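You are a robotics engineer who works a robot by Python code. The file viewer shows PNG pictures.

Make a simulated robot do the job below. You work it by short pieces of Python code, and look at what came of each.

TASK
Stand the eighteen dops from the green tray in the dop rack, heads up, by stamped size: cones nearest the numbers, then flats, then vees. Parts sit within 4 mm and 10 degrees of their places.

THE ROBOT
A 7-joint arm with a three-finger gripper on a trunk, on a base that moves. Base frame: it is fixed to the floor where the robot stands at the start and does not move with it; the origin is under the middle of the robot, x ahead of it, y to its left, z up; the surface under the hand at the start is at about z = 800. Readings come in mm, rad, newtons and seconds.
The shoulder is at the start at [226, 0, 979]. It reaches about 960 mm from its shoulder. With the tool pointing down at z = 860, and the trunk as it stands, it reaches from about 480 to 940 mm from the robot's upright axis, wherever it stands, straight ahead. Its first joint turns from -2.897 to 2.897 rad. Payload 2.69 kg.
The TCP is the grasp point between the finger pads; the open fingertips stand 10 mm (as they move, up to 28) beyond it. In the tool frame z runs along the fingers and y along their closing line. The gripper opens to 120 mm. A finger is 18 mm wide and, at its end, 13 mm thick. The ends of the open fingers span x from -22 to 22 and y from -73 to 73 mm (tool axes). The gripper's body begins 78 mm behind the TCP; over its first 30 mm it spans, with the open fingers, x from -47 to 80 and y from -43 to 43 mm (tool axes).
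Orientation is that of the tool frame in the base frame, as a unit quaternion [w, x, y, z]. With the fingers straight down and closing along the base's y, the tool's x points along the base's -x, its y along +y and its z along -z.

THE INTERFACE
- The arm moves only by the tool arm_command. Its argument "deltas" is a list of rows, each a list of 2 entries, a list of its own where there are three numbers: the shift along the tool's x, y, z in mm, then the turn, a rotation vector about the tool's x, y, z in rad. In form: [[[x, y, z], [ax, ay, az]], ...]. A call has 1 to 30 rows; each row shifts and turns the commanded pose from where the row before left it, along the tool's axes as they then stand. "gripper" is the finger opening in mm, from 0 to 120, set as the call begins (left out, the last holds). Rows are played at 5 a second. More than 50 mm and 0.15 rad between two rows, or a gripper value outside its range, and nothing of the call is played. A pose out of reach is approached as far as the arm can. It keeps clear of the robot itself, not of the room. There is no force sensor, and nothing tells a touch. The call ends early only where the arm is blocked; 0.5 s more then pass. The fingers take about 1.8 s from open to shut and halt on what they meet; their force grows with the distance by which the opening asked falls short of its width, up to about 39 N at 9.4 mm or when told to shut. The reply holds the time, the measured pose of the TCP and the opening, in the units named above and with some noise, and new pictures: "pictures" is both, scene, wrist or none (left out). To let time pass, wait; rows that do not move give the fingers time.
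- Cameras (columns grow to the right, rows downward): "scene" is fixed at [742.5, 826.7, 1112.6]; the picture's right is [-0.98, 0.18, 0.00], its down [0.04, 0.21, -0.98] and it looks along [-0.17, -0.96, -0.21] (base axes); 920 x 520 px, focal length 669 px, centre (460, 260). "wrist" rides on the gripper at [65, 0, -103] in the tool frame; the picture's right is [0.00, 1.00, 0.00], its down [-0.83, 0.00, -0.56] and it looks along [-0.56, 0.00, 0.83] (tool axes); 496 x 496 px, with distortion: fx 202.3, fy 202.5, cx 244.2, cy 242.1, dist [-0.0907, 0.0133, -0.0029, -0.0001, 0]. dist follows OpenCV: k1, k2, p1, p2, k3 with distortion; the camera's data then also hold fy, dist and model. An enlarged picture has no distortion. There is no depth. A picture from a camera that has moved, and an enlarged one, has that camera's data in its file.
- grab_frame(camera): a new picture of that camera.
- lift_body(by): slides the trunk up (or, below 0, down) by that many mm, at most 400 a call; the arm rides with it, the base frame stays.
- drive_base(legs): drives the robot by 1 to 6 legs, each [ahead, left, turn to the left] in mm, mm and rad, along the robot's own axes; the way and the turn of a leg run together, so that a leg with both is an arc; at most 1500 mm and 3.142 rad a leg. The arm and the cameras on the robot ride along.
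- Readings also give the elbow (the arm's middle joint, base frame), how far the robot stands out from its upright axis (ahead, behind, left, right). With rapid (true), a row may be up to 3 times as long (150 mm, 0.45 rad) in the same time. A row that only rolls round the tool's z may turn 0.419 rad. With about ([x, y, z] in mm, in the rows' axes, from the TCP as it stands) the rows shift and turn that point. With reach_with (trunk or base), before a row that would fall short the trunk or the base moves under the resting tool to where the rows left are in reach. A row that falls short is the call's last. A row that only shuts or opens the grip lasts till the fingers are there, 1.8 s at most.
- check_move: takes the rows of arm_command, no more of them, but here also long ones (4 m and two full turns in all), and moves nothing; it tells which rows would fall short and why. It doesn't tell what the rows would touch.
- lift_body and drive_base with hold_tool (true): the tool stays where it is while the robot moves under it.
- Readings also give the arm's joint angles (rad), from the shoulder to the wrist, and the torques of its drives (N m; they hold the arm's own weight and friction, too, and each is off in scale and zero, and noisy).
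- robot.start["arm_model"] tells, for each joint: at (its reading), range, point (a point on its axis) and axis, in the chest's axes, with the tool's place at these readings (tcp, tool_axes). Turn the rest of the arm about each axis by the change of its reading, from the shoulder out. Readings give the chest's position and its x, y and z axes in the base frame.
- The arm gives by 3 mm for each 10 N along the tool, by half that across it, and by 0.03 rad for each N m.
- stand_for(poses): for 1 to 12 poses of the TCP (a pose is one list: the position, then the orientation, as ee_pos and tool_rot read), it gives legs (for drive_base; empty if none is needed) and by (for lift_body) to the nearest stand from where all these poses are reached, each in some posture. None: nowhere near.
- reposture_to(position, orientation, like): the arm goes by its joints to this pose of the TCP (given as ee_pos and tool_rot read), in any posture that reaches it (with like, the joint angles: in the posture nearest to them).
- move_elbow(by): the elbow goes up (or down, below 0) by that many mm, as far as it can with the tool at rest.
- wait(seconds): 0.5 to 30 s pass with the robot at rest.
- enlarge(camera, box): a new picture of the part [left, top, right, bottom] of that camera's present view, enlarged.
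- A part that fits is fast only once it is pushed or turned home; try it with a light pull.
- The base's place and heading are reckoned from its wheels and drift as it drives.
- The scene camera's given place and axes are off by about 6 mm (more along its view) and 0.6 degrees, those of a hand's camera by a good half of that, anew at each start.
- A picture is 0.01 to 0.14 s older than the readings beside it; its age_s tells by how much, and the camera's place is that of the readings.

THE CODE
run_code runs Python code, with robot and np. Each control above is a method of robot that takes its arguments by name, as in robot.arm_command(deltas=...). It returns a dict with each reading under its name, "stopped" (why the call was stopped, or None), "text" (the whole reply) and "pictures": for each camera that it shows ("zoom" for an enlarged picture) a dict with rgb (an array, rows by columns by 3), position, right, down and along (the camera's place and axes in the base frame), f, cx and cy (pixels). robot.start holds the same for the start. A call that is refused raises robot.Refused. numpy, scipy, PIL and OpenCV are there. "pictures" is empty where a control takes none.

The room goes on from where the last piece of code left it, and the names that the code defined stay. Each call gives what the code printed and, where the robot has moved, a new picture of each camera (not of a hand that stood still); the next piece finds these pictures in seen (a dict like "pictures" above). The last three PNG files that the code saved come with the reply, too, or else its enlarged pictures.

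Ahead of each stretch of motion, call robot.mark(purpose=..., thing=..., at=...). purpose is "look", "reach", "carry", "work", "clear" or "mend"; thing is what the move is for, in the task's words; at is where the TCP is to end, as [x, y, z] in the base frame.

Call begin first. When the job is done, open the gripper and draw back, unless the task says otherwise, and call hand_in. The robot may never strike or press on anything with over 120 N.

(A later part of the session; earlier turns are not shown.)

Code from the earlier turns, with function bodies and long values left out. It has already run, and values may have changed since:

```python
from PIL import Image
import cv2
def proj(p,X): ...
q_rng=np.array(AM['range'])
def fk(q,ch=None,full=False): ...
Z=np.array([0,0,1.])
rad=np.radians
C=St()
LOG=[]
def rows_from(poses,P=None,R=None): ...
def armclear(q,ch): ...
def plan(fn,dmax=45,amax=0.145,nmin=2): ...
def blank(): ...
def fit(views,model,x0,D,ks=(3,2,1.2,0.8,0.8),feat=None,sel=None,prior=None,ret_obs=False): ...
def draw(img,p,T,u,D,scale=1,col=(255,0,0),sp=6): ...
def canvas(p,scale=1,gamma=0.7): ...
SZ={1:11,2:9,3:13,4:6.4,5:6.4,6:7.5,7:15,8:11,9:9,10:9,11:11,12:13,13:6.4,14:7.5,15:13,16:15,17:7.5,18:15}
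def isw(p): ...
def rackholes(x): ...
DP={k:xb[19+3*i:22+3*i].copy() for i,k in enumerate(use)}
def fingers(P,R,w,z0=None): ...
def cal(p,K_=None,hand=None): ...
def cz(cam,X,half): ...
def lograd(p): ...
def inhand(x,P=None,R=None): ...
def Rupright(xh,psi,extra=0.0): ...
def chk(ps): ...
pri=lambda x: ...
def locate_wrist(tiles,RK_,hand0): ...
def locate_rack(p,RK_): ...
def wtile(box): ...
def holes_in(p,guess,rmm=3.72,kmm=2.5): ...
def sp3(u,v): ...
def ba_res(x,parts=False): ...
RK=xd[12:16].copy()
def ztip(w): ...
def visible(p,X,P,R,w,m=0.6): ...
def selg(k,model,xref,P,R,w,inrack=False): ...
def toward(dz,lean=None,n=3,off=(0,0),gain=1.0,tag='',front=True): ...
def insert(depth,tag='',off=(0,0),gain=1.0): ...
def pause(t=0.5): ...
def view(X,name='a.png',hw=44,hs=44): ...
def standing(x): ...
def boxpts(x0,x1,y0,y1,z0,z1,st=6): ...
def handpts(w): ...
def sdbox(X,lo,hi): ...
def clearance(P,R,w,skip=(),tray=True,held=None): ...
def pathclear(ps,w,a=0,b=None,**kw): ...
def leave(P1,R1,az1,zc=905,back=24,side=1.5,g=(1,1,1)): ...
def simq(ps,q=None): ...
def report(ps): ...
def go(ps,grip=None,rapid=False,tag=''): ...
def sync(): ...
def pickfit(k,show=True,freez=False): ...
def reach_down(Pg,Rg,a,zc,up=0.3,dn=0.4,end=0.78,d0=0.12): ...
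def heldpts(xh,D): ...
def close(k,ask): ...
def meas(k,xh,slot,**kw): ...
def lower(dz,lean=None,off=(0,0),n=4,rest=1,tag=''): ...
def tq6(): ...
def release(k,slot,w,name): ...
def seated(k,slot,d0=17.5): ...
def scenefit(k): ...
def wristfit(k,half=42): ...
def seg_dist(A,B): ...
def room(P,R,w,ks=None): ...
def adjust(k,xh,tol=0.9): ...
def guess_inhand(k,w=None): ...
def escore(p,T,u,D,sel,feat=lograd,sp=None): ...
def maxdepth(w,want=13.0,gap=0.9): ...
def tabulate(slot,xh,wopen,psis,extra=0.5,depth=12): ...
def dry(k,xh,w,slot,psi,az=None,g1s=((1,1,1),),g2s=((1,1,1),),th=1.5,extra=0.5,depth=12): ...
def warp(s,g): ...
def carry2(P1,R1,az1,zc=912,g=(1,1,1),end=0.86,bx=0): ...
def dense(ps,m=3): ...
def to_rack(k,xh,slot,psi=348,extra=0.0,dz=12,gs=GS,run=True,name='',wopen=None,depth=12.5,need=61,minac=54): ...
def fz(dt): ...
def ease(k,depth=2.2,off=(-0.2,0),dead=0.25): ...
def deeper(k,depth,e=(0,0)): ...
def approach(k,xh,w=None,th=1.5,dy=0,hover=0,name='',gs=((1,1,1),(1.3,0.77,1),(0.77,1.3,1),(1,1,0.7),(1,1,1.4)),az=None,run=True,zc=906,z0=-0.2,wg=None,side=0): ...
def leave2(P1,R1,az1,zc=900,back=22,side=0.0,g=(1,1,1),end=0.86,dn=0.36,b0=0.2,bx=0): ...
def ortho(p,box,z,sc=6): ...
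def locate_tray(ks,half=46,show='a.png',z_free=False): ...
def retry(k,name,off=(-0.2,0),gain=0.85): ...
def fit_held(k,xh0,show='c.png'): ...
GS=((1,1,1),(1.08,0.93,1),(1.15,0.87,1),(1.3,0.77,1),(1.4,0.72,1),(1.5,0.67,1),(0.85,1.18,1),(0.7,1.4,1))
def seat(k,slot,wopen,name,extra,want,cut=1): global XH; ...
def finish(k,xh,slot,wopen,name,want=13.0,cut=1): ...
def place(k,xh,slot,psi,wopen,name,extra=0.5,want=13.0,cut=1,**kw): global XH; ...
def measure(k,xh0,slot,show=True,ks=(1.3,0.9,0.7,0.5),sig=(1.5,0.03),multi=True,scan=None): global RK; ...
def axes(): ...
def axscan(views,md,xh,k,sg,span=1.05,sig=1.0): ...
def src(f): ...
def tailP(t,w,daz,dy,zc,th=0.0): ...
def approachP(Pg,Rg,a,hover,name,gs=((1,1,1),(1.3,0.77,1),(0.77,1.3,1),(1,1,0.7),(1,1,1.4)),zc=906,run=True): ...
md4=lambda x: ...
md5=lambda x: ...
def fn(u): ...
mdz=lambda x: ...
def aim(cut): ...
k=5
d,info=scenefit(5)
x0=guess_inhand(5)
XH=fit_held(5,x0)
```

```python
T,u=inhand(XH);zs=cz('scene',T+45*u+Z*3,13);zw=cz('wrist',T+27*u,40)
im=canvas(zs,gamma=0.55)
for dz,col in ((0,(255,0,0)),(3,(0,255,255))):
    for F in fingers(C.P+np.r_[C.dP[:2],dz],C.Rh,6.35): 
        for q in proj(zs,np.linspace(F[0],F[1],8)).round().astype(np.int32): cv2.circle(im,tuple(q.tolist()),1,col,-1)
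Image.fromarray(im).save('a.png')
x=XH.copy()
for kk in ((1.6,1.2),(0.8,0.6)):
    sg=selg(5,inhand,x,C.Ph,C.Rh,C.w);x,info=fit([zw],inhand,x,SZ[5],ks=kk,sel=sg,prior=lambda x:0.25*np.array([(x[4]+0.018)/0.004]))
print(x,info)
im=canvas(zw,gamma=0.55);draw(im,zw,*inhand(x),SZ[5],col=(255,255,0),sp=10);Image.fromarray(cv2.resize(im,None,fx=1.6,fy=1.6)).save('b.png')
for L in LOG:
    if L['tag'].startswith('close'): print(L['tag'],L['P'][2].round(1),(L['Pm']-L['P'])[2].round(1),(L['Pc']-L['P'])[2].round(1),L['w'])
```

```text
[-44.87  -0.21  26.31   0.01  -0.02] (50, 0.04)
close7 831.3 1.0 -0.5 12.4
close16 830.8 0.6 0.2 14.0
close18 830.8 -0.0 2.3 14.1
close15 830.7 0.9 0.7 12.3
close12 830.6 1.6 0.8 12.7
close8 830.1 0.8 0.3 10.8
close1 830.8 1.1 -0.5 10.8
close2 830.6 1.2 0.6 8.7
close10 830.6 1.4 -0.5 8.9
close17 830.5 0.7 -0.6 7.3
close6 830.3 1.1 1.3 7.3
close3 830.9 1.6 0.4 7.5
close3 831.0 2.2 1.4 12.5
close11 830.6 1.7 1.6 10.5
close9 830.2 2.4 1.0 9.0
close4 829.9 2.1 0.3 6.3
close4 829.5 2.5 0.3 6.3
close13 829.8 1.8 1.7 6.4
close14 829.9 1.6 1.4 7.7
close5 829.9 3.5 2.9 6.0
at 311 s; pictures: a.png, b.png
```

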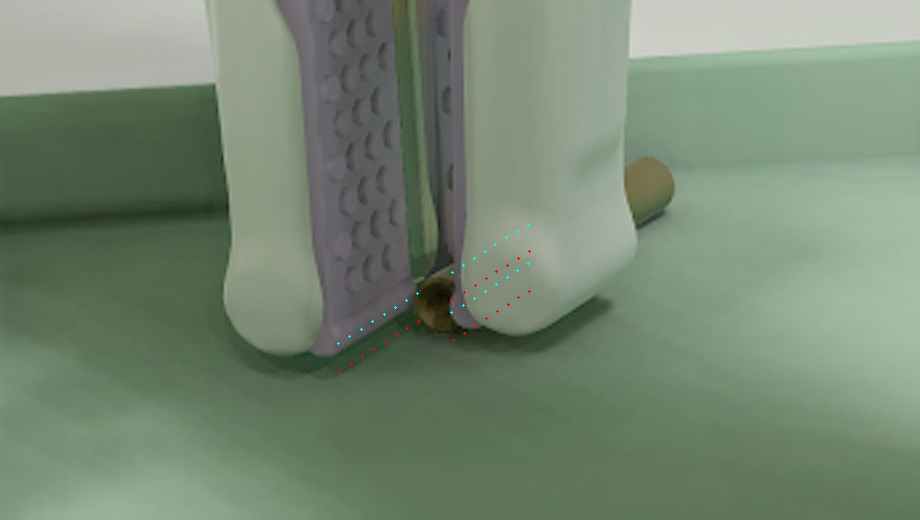

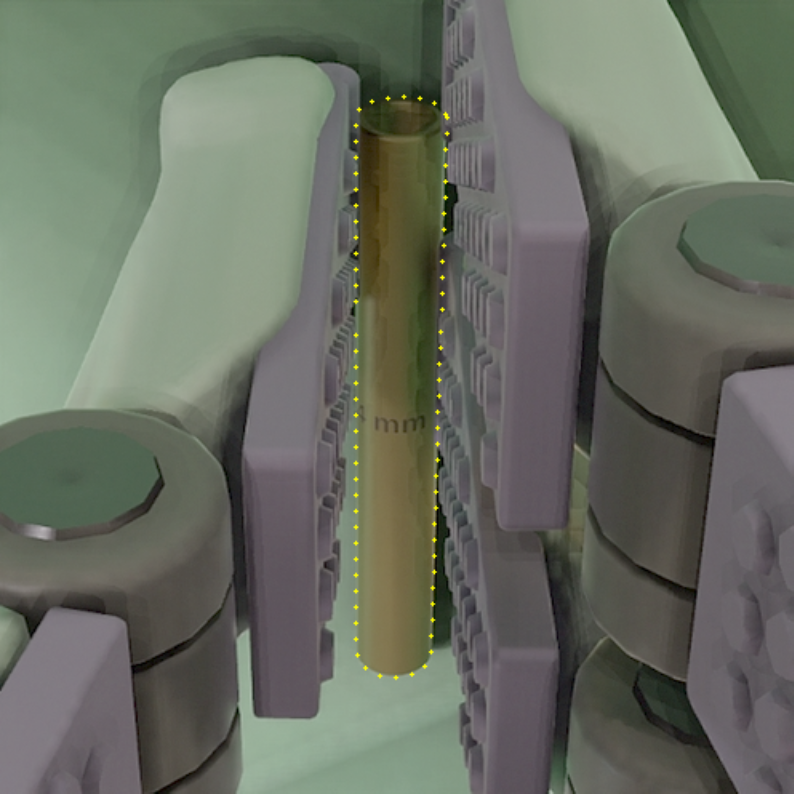

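```python
P1=C.P-Z*2.0
robot.mark(purpose='mend',thing='6.4 mm cone dop',at=P1.tolist())
go([(C.P-Z*0.3,C.R.copy()),(P1,C.R.copy())],grip=10,tag='sink5');sync();print(LOG[-1]['Pc']-C.P)
close(5,2.4);print(LOG[-1]['Pc']-C.P,fz(np.array(LOG[-1]['tq'])-np.array(LOG[-3]['tq'])))
XH[2]=24.5
T,u=inhand(XH);zs=cz('scene',T+45*u+Z*3,13);zw=cz('wrist',T+27*u,40)
x=XH.copy()
for kk in ((1.6,1.2),(0.8,0.6)):
    sg=selg(5,inhand,x,C.Ph,C.Rh,C.w);x,info=fit([zw],inhand,x,SZ[5],ks=kk,sel=sg,prior=lambda x:0.25*np.array([(x[4]+0.018)/0.004]))
print(x,info)
im=canvas(zw,gamma=0.55);draw(im,zw,*inhand(x),SZ[5],col=(255,255,0),sp=10)
Image.fromarray(np.hstack([im[:,100:400],canvas(zs,gamma=0.55)[12:508,180:720]])).save('a.png')
```

```text
sink5 n 2 t 312.4  cmd [ 774.5 -277.5  827.9] err [2.1 0.8 3.3] [-7. -4.  2.] w 9.8 elb 1075 ch 1027.1 tq6 -0.12
[ 2.37 -0.19  2.92]
close5 n 1 t 312.9  cmd [ 774.5 -277.5  827.9] err [2.2 0.7 2.8] [-6. -6.  2.] w 6.2 elb 1075 ch 1027.1 tq6 -0.31
[ 2.55 -0.25  2.45] (1.119845857623431, 0.5879699386036864)
[-44.85  -0.17  24.33   0.    -0.02] (54, 0.07)
at 313 s; pictures: scene, wrist, a.png
```

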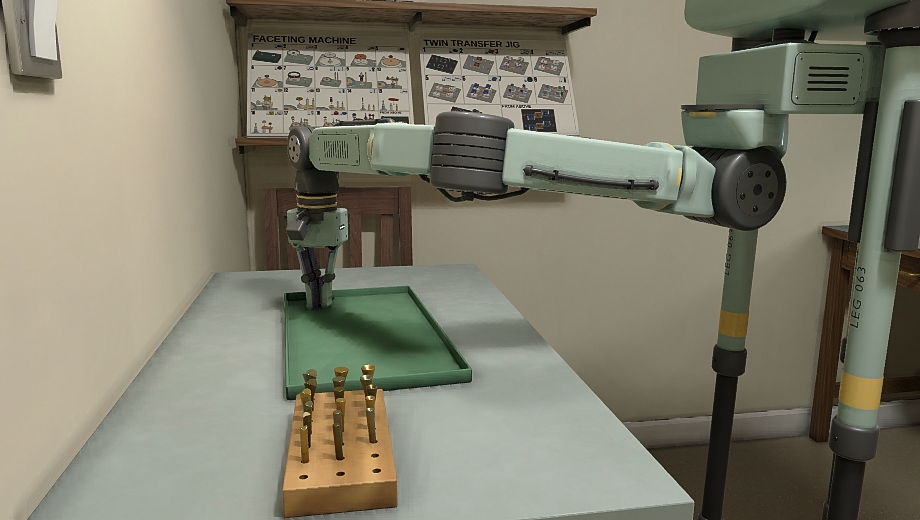

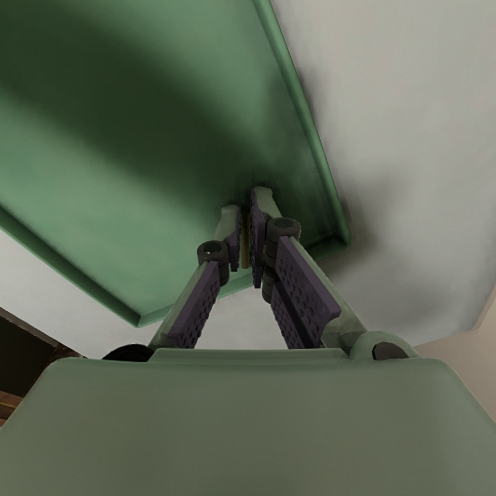

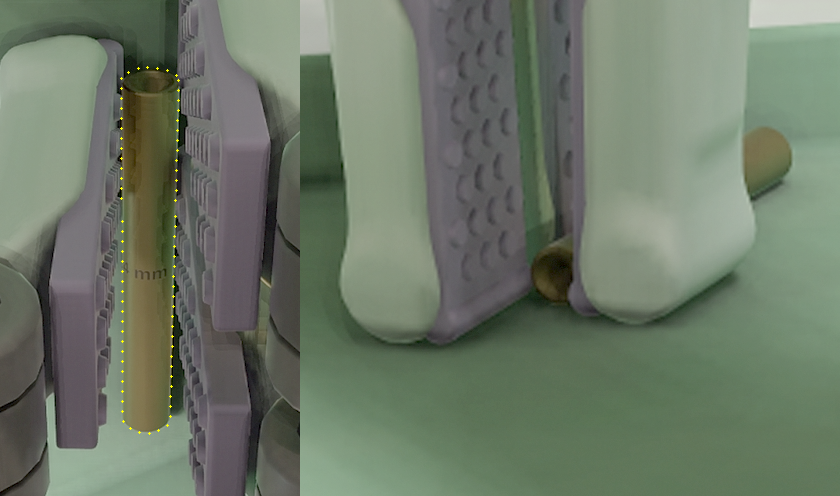

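```python
XH=x.copy()
if to_rack(k,XH,(0,5),psi=343,extra=1.5,name='6.4 mm cone dop',wopen=12.5,depth=13,gs=GS,dz=9):
    XH=meas(k,XH,(0,5),show='a.png',sig=(0.7,0.015))
else: blank()
```

```text
g (1.5, 0.67, 1) rows 28 step 0.14 armclear 70 q6min -1.55 mg 0.12 [-2.01  1.26  1.79  1.95  0.27  0.3   1.69] path {'table': (33.0, 55), 'rack': (9.0, 55), 'tray': (39.0, 9), 'dops': (5.1, 54)} final {'table': 13.9, 'rack': 9.8, 'dops': 2.1}
not run [((1, 1, 1), 70, -1.55, 0.22), ((1.08, 0.93, 1), 70, -1.55, 0.2), ((1.15, 0.87, 1), 70, -1.55, 0.18), ((1.3, 0.77, 1), 70, -1.55, 0.14), ((1.4, 0.72, 1), 70, -1.55, 0.13), ((1.5, 0.67, 1), 70, -1.55, 0.12), ((0.85, 1.18, 1), 51, -1.56, -1.01), ((0.7, 1.4, 1), 51, -1.57, -1.01)]
at 313 s; pictures: scene, wrist, z.png
```

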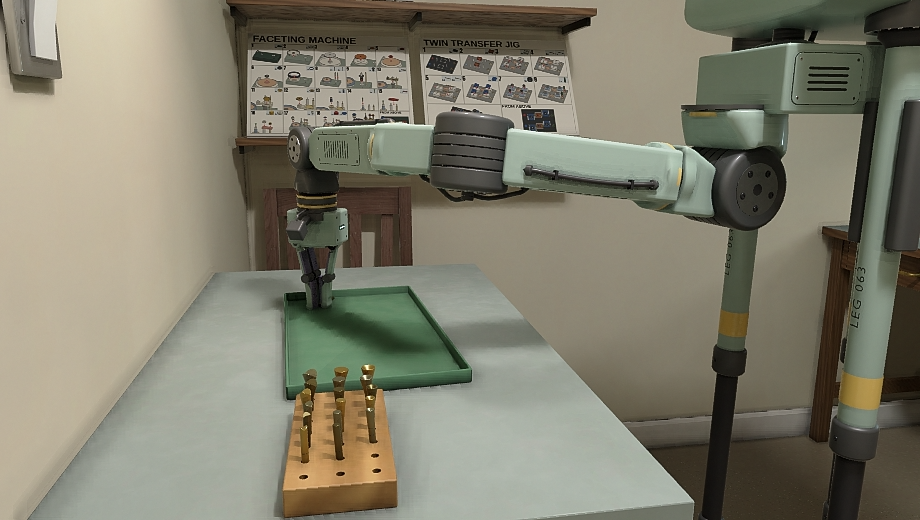

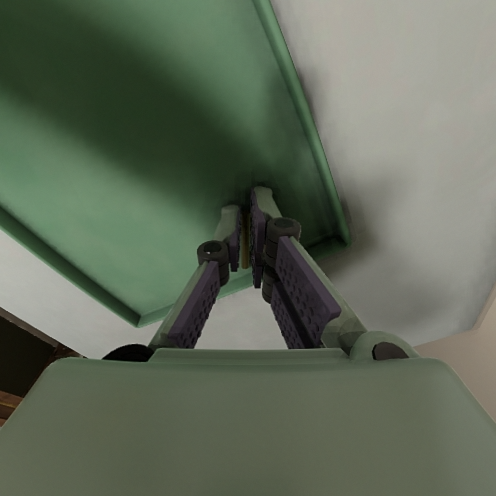

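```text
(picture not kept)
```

```python
print(C.q,C.last['elbow'],C.last['chest position'],np.degrees(C.az),q_rng)
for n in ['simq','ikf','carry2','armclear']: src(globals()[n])
Hh=rackholes(RK)[(0,5)];Rp=Rupright(XH,rad(343),rad(1.5));Pp=Hh+Z*9-Rp@XH[:3]
ps,rp=plan(carry2(Pp,Rp,rad(343),g=(1,1,1),zc=Pp[2]+36));Q,ch=simq(ps);print(Q.round(2))
for L in LOG[-5:]: print(L['tag'],L['q'])
blank()
```

```text
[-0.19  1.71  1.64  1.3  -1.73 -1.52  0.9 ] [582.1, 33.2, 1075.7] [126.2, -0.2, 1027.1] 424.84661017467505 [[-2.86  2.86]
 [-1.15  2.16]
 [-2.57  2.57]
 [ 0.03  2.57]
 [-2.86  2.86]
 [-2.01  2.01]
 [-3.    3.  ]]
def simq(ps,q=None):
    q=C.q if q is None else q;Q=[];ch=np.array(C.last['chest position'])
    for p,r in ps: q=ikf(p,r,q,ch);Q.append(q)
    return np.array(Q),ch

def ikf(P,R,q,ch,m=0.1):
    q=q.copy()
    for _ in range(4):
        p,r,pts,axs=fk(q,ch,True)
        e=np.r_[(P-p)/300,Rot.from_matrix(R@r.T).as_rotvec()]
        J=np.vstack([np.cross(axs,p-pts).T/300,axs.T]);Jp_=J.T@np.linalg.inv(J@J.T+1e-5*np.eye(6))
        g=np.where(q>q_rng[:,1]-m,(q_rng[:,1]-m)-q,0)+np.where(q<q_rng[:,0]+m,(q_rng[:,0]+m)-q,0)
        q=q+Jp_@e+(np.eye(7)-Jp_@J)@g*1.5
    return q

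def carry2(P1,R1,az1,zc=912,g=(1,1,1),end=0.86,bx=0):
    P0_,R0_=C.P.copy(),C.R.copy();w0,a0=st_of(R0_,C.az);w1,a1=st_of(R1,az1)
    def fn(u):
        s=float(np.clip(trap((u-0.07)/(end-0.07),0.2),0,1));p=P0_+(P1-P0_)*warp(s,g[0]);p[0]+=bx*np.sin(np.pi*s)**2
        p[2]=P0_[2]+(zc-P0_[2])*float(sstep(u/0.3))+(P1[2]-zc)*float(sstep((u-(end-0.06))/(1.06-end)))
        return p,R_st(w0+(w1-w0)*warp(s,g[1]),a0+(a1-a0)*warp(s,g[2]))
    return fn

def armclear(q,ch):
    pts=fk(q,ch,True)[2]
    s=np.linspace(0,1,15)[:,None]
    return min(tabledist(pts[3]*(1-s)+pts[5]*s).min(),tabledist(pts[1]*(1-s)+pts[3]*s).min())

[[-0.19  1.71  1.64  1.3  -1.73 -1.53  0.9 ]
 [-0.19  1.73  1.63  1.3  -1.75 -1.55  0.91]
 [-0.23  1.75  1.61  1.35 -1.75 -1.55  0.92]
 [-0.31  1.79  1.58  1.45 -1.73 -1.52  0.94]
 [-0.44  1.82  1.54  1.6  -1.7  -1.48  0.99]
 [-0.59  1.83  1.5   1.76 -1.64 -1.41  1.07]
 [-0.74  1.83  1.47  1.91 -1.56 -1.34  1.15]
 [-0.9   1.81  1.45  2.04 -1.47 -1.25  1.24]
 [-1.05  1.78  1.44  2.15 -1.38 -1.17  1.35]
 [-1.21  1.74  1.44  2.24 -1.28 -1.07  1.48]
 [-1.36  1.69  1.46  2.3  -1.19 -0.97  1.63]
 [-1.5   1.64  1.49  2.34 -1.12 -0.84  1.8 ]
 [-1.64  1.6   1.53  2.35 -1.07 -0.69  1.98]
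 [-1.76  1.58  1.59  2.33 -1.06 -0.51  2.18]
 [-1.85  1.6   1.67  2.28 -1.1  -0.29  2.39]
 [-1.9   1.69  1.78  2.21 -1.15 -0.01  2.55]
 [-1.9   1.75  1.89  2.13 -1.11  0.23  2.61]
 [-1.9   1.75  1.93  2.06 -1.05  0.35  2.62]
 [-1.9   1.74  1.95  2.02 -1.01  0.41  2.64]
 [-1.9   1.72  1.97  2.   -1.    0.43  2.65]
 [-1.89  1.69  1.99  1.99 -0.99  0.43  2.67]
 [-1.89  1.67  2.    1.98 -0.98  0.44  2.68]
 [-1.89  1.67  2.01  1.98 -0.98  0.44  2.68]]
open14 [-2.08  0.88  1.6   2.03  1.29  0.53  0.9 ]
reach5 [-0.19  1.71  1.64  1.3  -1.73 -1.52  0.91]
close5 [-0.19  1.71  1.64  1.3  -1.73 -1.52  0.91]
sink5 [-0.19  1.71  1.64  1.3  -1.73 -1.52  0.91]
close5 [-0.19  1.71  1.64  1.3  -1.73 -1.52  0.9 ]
at 313 s; pictures: z.png
```

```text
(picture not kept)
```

```python
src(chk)
Pp=Hh+Z*20-Rp@XH[:3];cands={}
for g in ((1,1,1),(1.15,0.87,1),(1.3,0.77,1),(1.5,0.67,1),(1.8,0.6,1),(1.3,0.77,0.7),(1.3,0.77,1.4),(1,1,0.7),(1,1,1.4)):
    ps,rp=plan(carry2(Pp,Rp,rad(343),g=g,zc=Pp[2]+45),nmin=28);ext=[(Pp-Z*33*f,Rp) for f in (0.5,1)];Q,ch=simq(ps+ext)
    i0=int(np.argmin(np.abs(Q[:,5])));cands[g]=(ps,rp)
    print(g,len(ps),rp,'dq',np.abs(np.diff(Q,axis=0)).max().round(2),'cross',i0,ps[min(i0,len(ps)-1)][0].round(),'end',Q[-1].round(2),'ac',int(min(armclear(q,ch) for q in Q)),'elb',fk(Q[-1],ch,True)[2][3].round(),chk(ps+ext if len(ps)<=28 else ps)[:150])
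r=robot.check_move(deltas=rows_from(cands[(1.3,0.77,1)][0]));print({a:b for a,b in r.items()})
blank()
```

```text
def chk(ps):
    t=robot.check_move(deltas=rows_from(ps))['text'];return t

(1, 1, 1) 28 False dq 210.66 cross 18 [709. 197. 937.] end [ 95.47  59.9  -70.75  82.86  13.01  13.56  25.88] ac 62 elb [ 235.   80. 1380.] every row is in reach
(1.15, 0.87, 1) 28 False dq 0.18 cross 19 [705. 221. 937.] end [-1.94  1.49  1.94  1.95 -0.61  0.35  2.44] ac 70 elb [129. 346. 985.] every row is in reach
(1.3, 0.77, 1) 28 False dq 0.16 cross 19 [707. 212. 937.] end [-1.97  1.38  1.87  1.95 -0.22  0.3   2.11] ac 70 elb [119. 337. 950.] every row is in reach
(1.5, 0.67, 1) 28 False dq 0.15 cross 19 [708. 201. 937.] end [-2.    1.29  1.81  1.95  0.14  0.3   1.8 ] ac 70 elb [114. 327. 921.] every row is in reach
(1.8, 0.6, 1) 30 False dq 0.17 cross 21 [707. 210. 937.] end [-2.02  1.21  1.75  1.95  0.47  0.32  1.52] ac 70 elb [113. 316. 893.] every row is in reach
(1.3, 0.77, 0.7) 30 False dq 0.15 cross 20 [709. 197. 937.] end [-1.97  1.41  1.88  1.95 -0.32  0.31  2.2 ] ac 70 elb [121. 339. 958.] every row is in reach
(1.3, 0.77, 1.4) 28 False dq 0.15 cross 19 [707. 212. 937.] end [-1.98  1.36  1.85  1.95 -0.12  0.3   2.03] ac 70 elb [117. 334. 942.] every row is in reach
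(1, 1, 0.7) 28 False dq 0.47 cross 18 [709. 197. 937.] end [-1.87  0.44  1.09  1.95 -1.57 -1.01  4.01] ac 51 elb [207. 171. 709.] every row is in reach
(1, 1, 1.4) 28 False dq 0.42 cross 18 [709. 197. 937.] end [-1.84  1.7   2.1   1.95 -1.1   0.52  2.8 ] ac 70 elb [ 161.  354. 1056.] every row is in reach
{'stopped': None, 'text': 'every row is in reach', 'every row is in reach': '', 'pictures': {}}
at 313 s; pictures: scene, wrist, z.png
```

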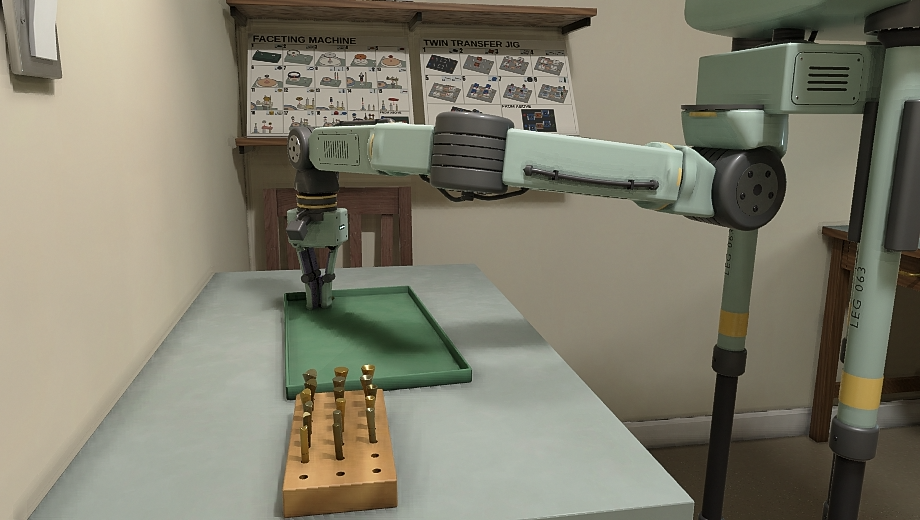

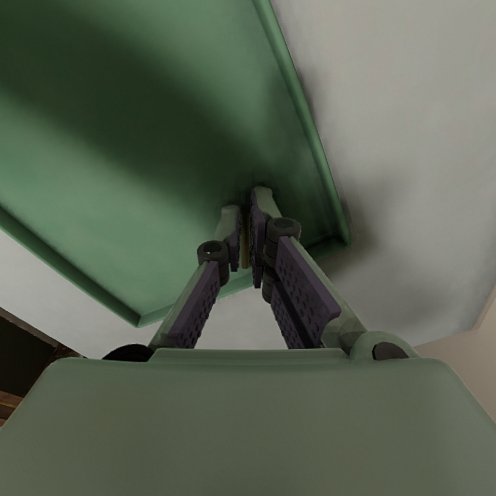

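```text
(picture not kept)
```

```python
ps,rp=cands[(1.5,0.67,1)]
print(pathclear(dense(ps,2),C.w,9,None,held=heldpts(XH,SZ[k])))
robot.mark(purpose='carry',thing='6.4 mm cone dop',at=(Pp-Z*33).tolist());go(ps,rapid=rp,tag='carry5');sync()
qe,ch=simq([(Pp-Z*33*f,Rp) for f in (0.3,0.6,1)]);C.ac=armclear(qe[-1],ch);print('armclear',int(C.ac),C.q,qe[-1])
XH=meas(k,XH,(0,5),show='a.png',sig=(0.7,0.015))
```

```text
{'table': (44.0, 55), 'rack': (20.0, 55), 'tray': (51.9, 9), 'dops': (11.1, 55)}
carry5 n 28 t 319.0  cmd [695.9 289.3 891.9] err [0.4 0.2 0.6] [ 1. -2. -2.] w 6.2 elb 944 ch 1030.3 tq6 0.16
armclear 70 [-2.    1.35  1.77  1.98  0.14  0.28  1.73] [-2.    1.28  1.81  1.95  0.17  0.3   1.78]
  rack [747.17 230.73] 4 0.07 | holes 1 0.03 | xh [-45.014, -0.377, 24.805, 0.006, -0.023] (118, 0.05) score [0.49 0.44]
  tail-hole [ 1.31  0.25 20.57] lean deg [ 1.05 -0.57]
  vis-cmd [0.77 0.2  0.73] [-0.  -1.2 -1.4]
at 319 s; pictures: scene, wrist, a.png
```

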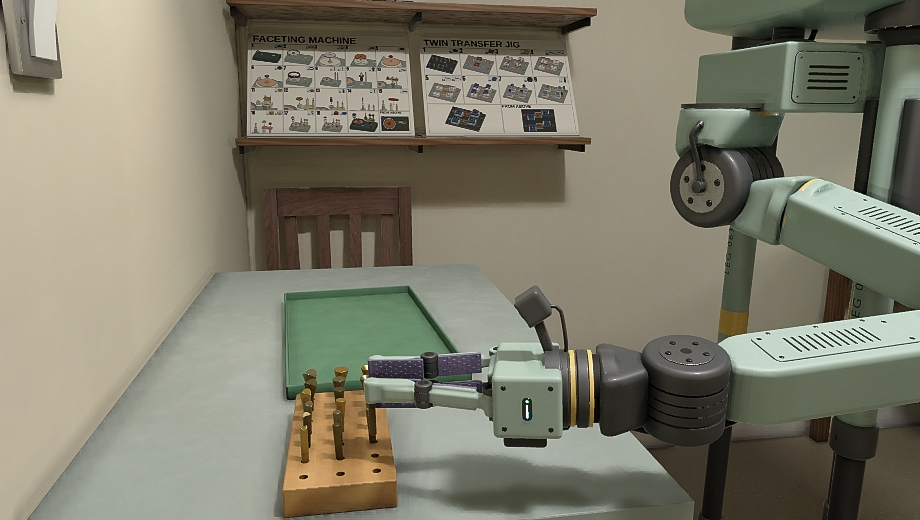

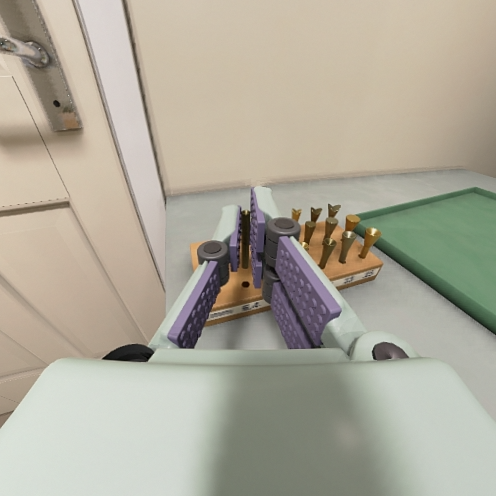

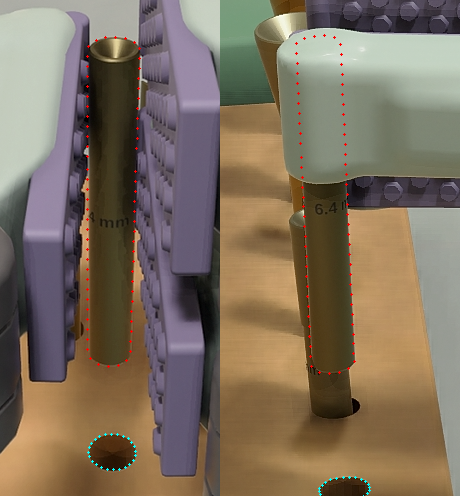

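```python
cut=-0.4+0.25j
lower(1.3,off=aim(cut),n=5,tag='near5')
XH=meas(k,XH,(0,5),sig=(0.5,0.02),multi=False,show='b.png')
print(armclear(simq([(C.P-Z*15,C.R)])[0][-1],np.array(C.last['chest position'])))
print(finish(k,XH,(0,5),12.5,'6.4 mm cone dop',13.5,cut))
```

```text
near5 n 6 t 320.4  cmd [694.7 288.9 872.6] err [1.4 0.4 1.5] [-0. -2. -0.] w 6.2 elb 929 ch 1030.1 tq6 0.06
  rack [747.18 230.74] 4 0.05 | holes 2 0.09 | xh [-45.012, -0.518, 24.309, 0.009, -0.017] (111, 0.04) score [0.48 0.41]
  tail-hole [ 0.06 -0.18  1.19] lean deg [ 1.37 -0.64]
  vis-cmd [ 1.15 -0.    0.6 ] [-3.  -0.4  0.5]
69.2798783016018
  depth 13.5 {'table': 13.3, 'rack': 9.5, 'dops': 2.0}
ease5 n 3 t 321.2  cmd [694.7 288.9 869.7] err [0.6 0.3 1.2] [ 0.  1. -3.] w 6.2 elb 930 ch 1030.1 tq6 0.21
  Fz 0.4 +-0.5
deep5 n 4 t 322.3  cmd [694.5 289.  858. ] err [0.4 1.5 0.2] [-1. -1. -1.] w 6.2 elb 919 ch 1030.1 tq6 0.22
  Fz -0.4
open5 n 1 t 322.9  cmd [694.5 289.  858. ] err [0.4 1.5 0.2] [ 0. -1.  3.] w 12.2 elb 916 ch 1030.1 tq6 0.14
  seated [  0.06   0.43 -19.17] [ 1.51 -1.69] (110, 0.1)
True
at 323 s; pictures: scene, wrist, b.png, a.png
```

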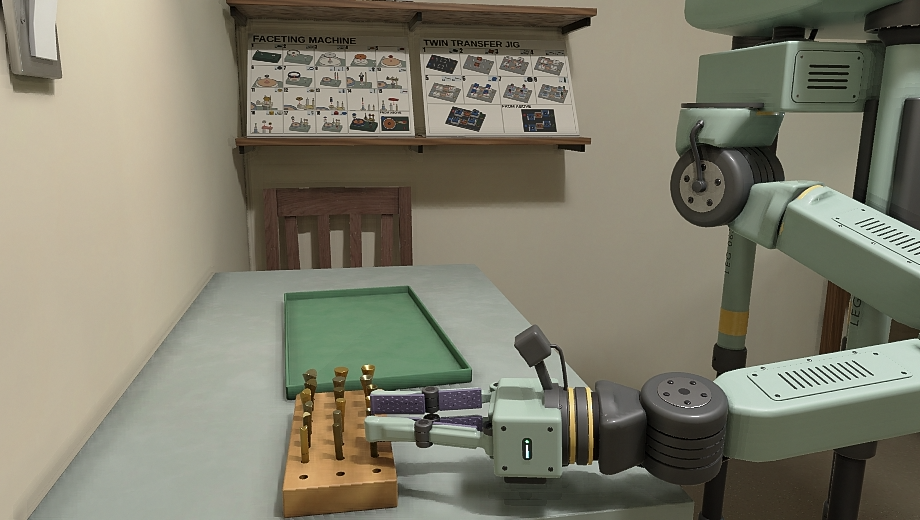

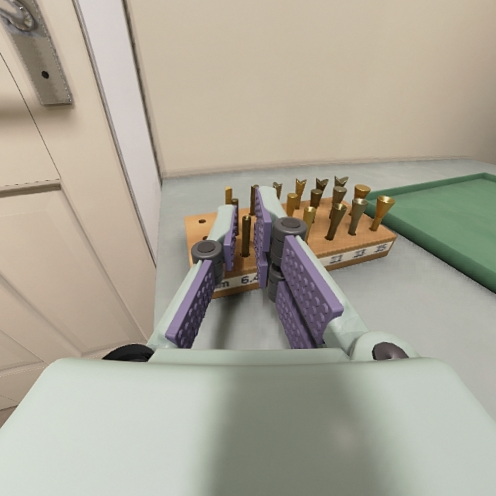

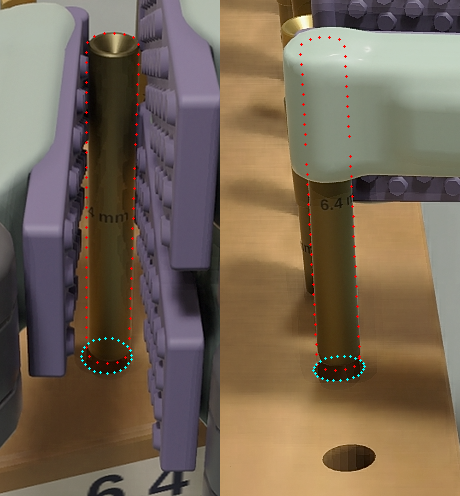

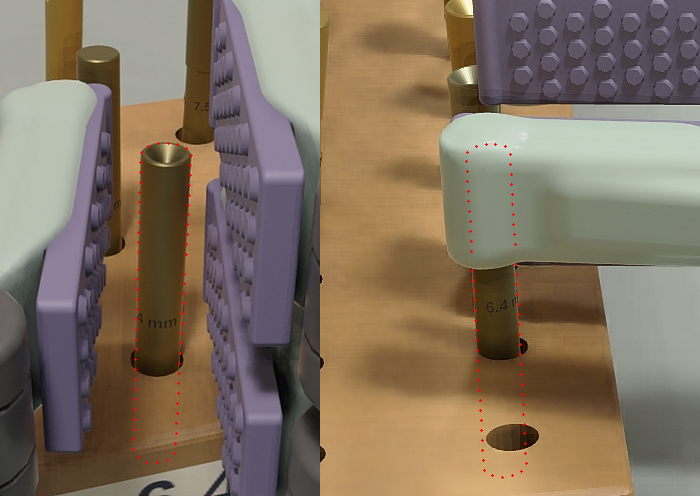

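```python
h=C.R[:,2].copy();h[2]=0;h/=np.linalg.norm(h);P0_,R0_=C.P.copy(),C.R.copy()
Pe=P0_-h*75+Z*70+np.array([0,-35,0])
p1=[(P0_-h*b+Z*z,R0_) for b,z in ((4,0.3),(13,2),(25,7),(36,14))]
p2=[(p1[-1][0]+(Pe-p1[-1][0])*s,R0_) for s in (0.14,0.36,0.6,0.81,0.95,1.0)]
print(pathclear(dense(p1,2),C.w),pathclear(dense(p1+p2,2),120,7),chk(p1+p2));Q,ch=simq(p1+p2);print(Q[-1],min(armclear(q,ch) for q in Q))
if pathclear(dense(p1+p2,2),120,7)['dops'][0]>4 and chk(p1+p2)=='every row is in reach':
    robot.mark(purpose='clear',thing='dop rack',at=Pe.tolist())
    go(p1,tag='back');go(p2,grip=120,tag='away');sync()
    Hs=rackholes(RK);cen=np.array([RK[0],RK[1]-13,RK[2]+12])
    Image.fromarray(canvas(cz('wrist',cen,90),gamma=0.8)).resize((992,992),Image.BICUBIC).save('a.png');Image.fromarray(canvas(cz('scene',cen,62),gamma=0.8)).save('b.png')
else: blank()
```

```text
{'table': (13.1, 0), 'rack': (9.0, 0), 'tray': (169.9, 0), 'dops': (0.7, 0)} {'table': (26.9, 7), 'rack': (47.4, 7), 'tray': (132.6, 11), 'dops': (58.2, 7)} every row is in reach
[-2.22  1.44  1.76  2.18  0.12  0.31  1.69] 69.88790224002389
back n 4 t 324.2  cmd [660.  299.6 872. ] err [ 1.4 -1.4  1.9] [-1.  1. -2.] w 12.2 elb 933 ch 1030.1 tq6 0.22
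away n 6 t 327.0  cmd [622.7 276.  928. ] err [0.8 0.9 1.2] [-1. -5. -3.] w 119.6 elb 1111 ch 1029.7 tq6 1.12
at 327 s; pictures: scene, wrist, a.png, b.png
```

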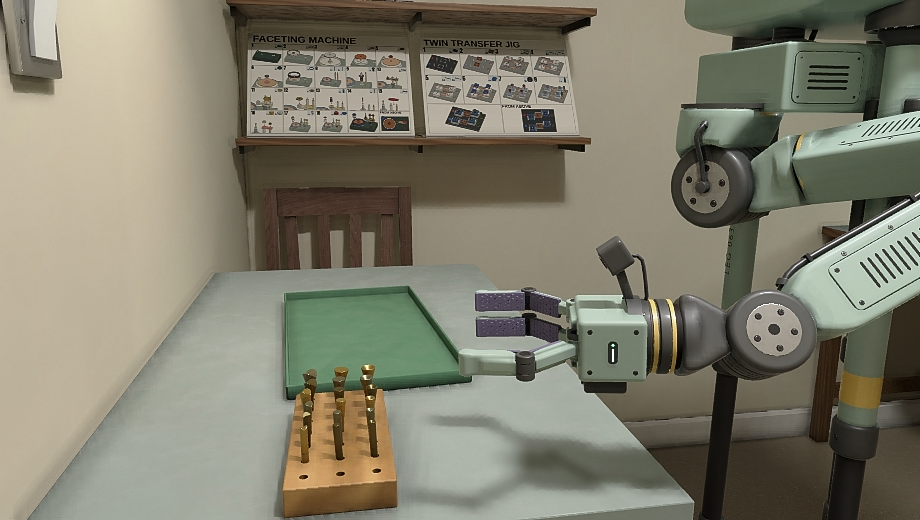

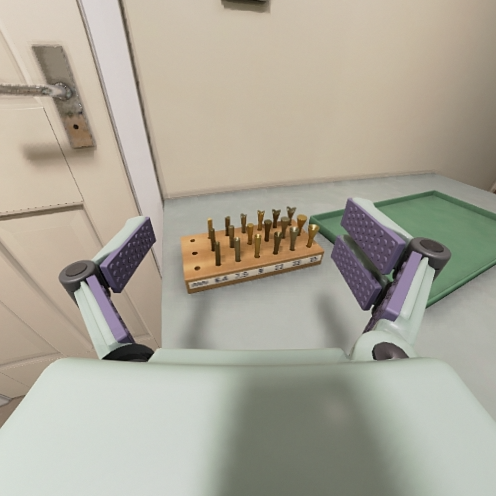

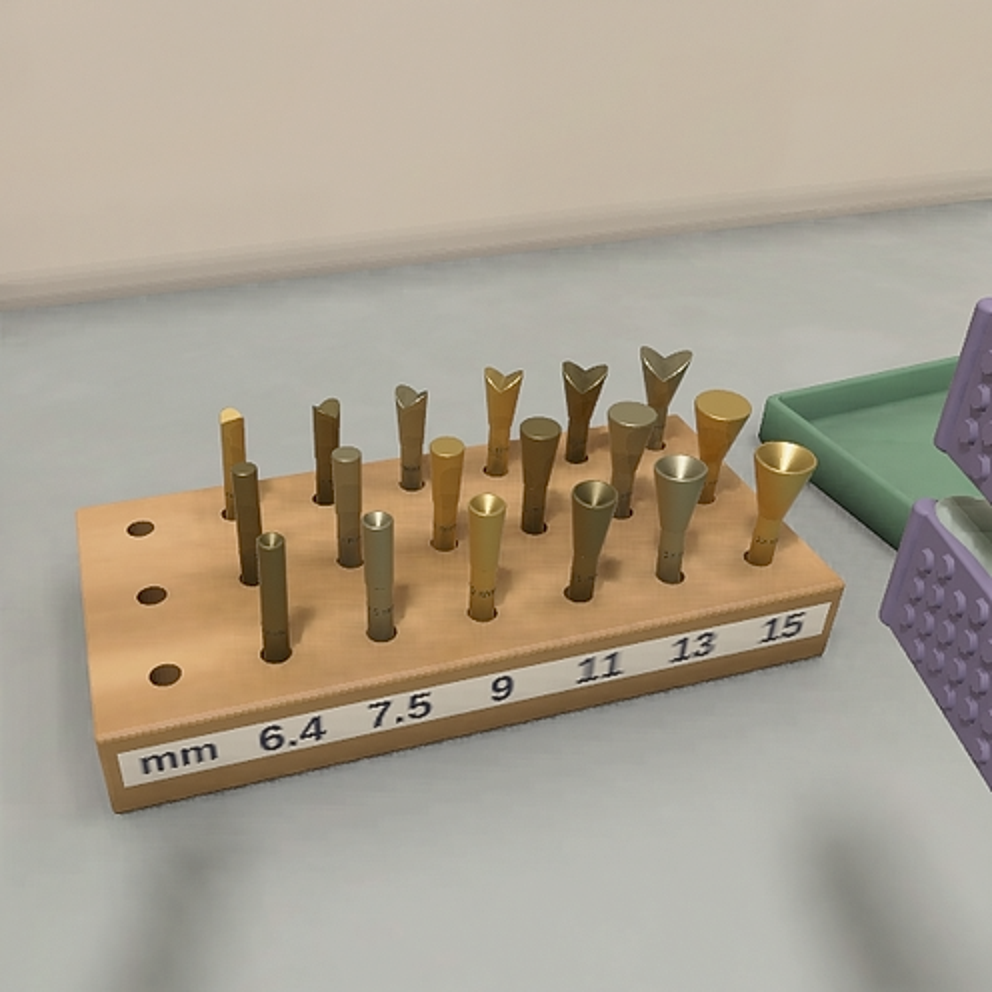

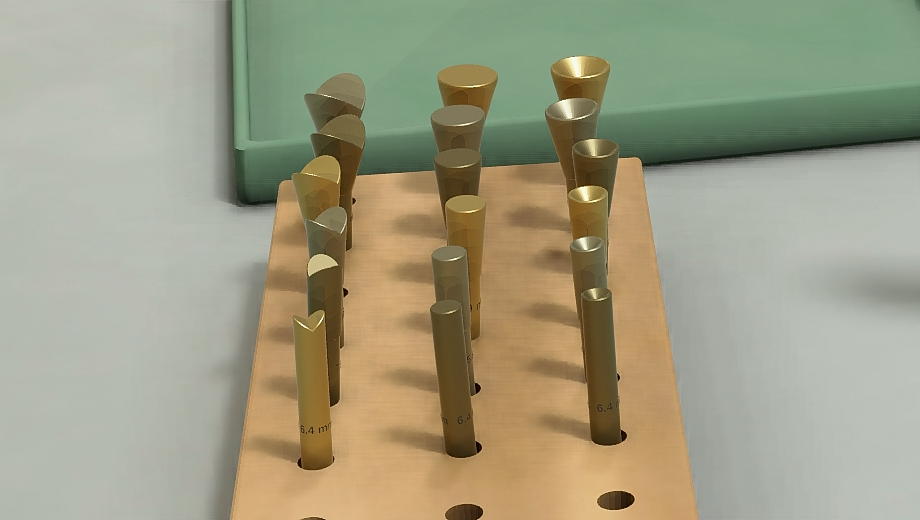

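```python
Hs=rackholes(RK)
tl=[cz('wrist',Hs[s],44) for s in ((1,6),(1,3),(1,0))]
KS={(0,5):5,(1,5):13,(2,5):4}
res={};tiles=[]
# hand pose from the three empty holes and the rack
try:
    P,R,nw,ew=locate_wrist([wtile([170,215,260,305])],RK,(C.Ph,C.Rh));print(nw,ew,P-C.Ph)
except Exception as e:
    print(e);P,R=C.Ph,C.Rh
sizes=[15,13,11,9,7.5,6.4]
for r_ in range(3):
    row=[]
    for c_ in range(5,-1,-1):
        Hh=Hs[(r_,c_)];D=sizes[c_]
        zw=cal(cz('wrist',Hh+Z*16,42),hand=(P,R));zs=cz('scene',Hh+Z*20,44);x=np.r_[Hh-Z*18,0,0]
        def sel(p,o):
            ok=o[:,0]>(20 if isw(p) else 40 if c_<5 else 20)
            if r_==2: ok&=o[:,0]<50-D/2
            return ok
        try:
            for kk in ((1.6,1.2),(0.9,0.6)): x,info=fit([zw,zs],standing,x,D,ks=kk,feat=lograd,sel=sel,prior=lambda x:0.25*np.r_[(x[:2]+x[3:]*9-Hh[:2])/0.3,(x[2]-Hh[2]+18)/4])
        except ValueError: info=None
        T,u=standing(x)[:2];print((r_,c_),D,'depth %.1f'%(Hh[2]-x[2]),'lean %.1f'%np.degrees(np.hypot(*x[3:])),'head off',(T+50*u-Hh)[:2].round(1),info)
        im=canvas(zw,gamma=0.8);draw(im,zw,*standing(np.r_[Hh-Z*18,0,0]),D,sp=10);q=proj(zw,(Hh+Z*16)[None])[0].round().astype(int)
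        row.append(im[q[1]-130:q[1]+130,q[0]-70:q[0]+70])
    tiles.append(np.hstack(row))
Image.fromarray(np.vstack(tiles[::-1])).resize((1260,1170),Image.BICUBIC).save('a.png')
```

```text
3 0.09 [0.4  0.34 0.37]
(0, 5) 6.4 depth 18.2 lean 3.2 head off [ 2.  -1.3] (166, 0.08)
(0, 4) 7.5 depth 18.1 lean 2.4 head off [1.8 0.3] (116, 0.08)
(0, 3) 9 depth 18.1 lean 1.6 head off [ 1.1 -0. ] (128, 0.11)
(0, 2) 11 depth 18.2 lean 2.9 head off [-1.9  0. ] (134, 0.1)
(0, 1) 13 depth 18.4 lean 3.2 head off [2.5 1.1] (147, 0.1)
(0, 0) 15 depth 18.3 lean 1.2 head off [-0.7 -0.1] (156, 0.07)
(1, 5) 6.4 depth 17.4 lean 0.6 head off [ 0.8 -0.3] (137, 0.14)
(1, 4) 7.5 depth 18.1 lean 2.6 head off [ 1.9 -0. ] (124, 0.04)
(1, 3) 9 depth 18.4 lean 2.5 head off [-1.7  0.6] (125, 0.1)
(1, 2) 11 depth 18.2 lean 2.0 head off [-0.2  0.7] (136, 0.08)
(1, 1) 13 depth 18.2 lean 2.6 head off [-0.4  0.7] (143, 0.12)
(1, 0) 15 depth 18.2 lean 5.1 head off [-2.7  1. ] (146, 0.08)
(2, 5) 6.4 depth 18.5 lean 2.8 head off [ 0.  -2.2] (119, 0.06)
(2, 4) 7.5 depth 12.0 lean 4.1 head off [-3. -1.] (64, 0.06)
(2, 3) 9 depth 17.5 lean 2.7 head off [-1.6  1. ] (74, 0.05)
(2, 2) 11 depth 15.5 lean 2.7 head off [-1.9  0.1] (63, 0.07)
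(2, 1) 13 depth 17.7 lean 4.5 head off [-2.6  1.8] (60, 0.05)
(2, 0) 15 depth 18.3 lean 0.7 head off [0.1 0.5] (49, 0.06)
at 327 s; pictures: a.png
```

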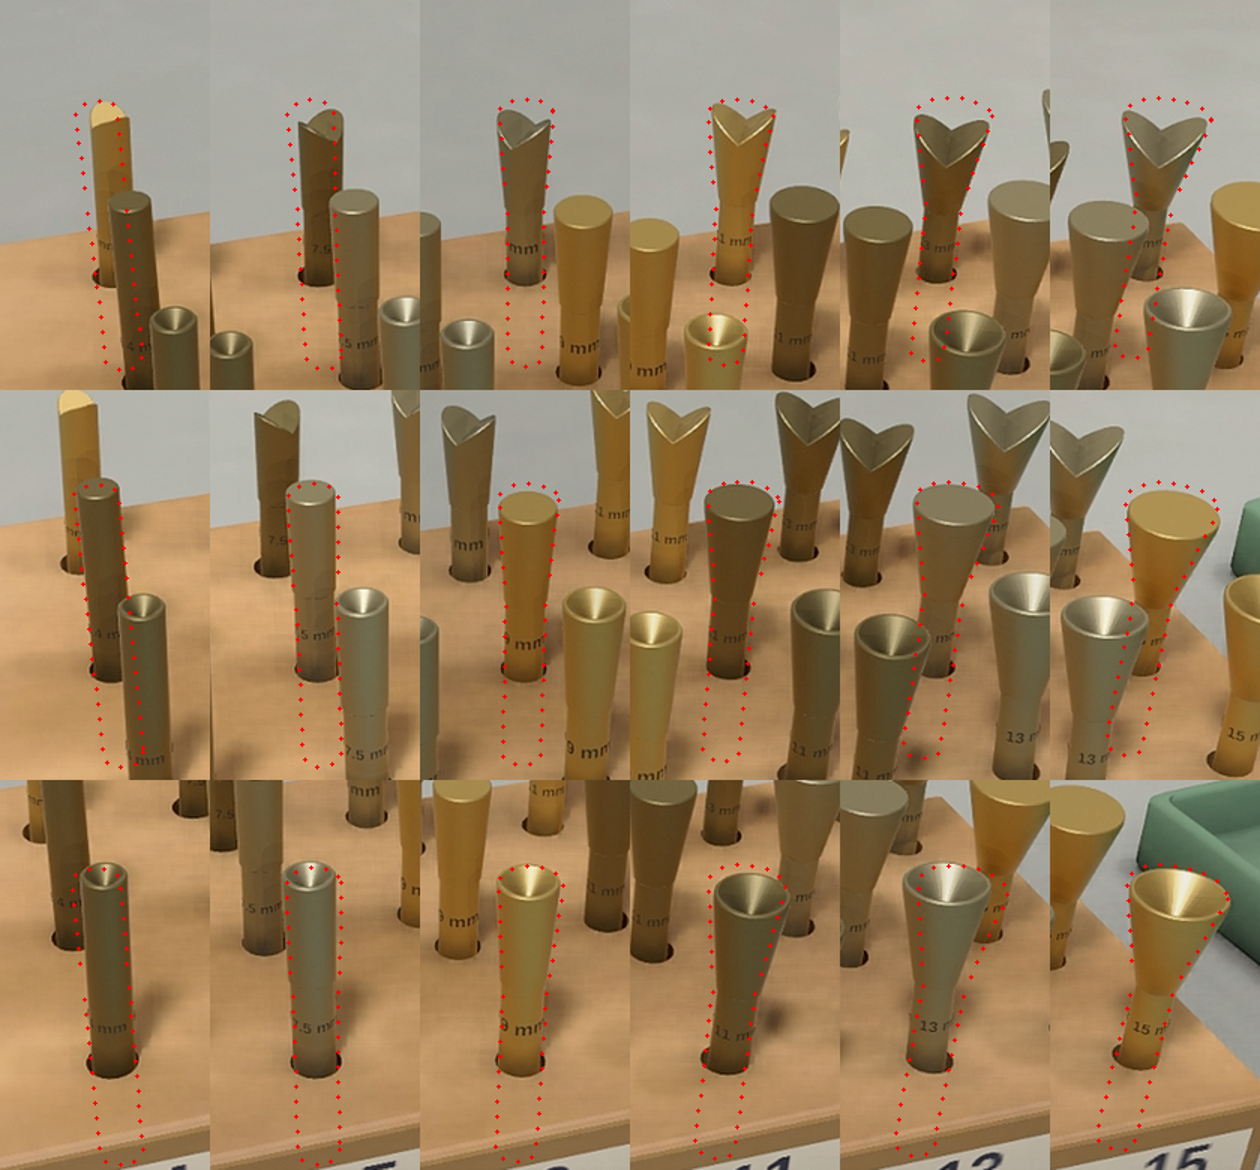

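Request:
hand_in()

```text
Handed in.
```

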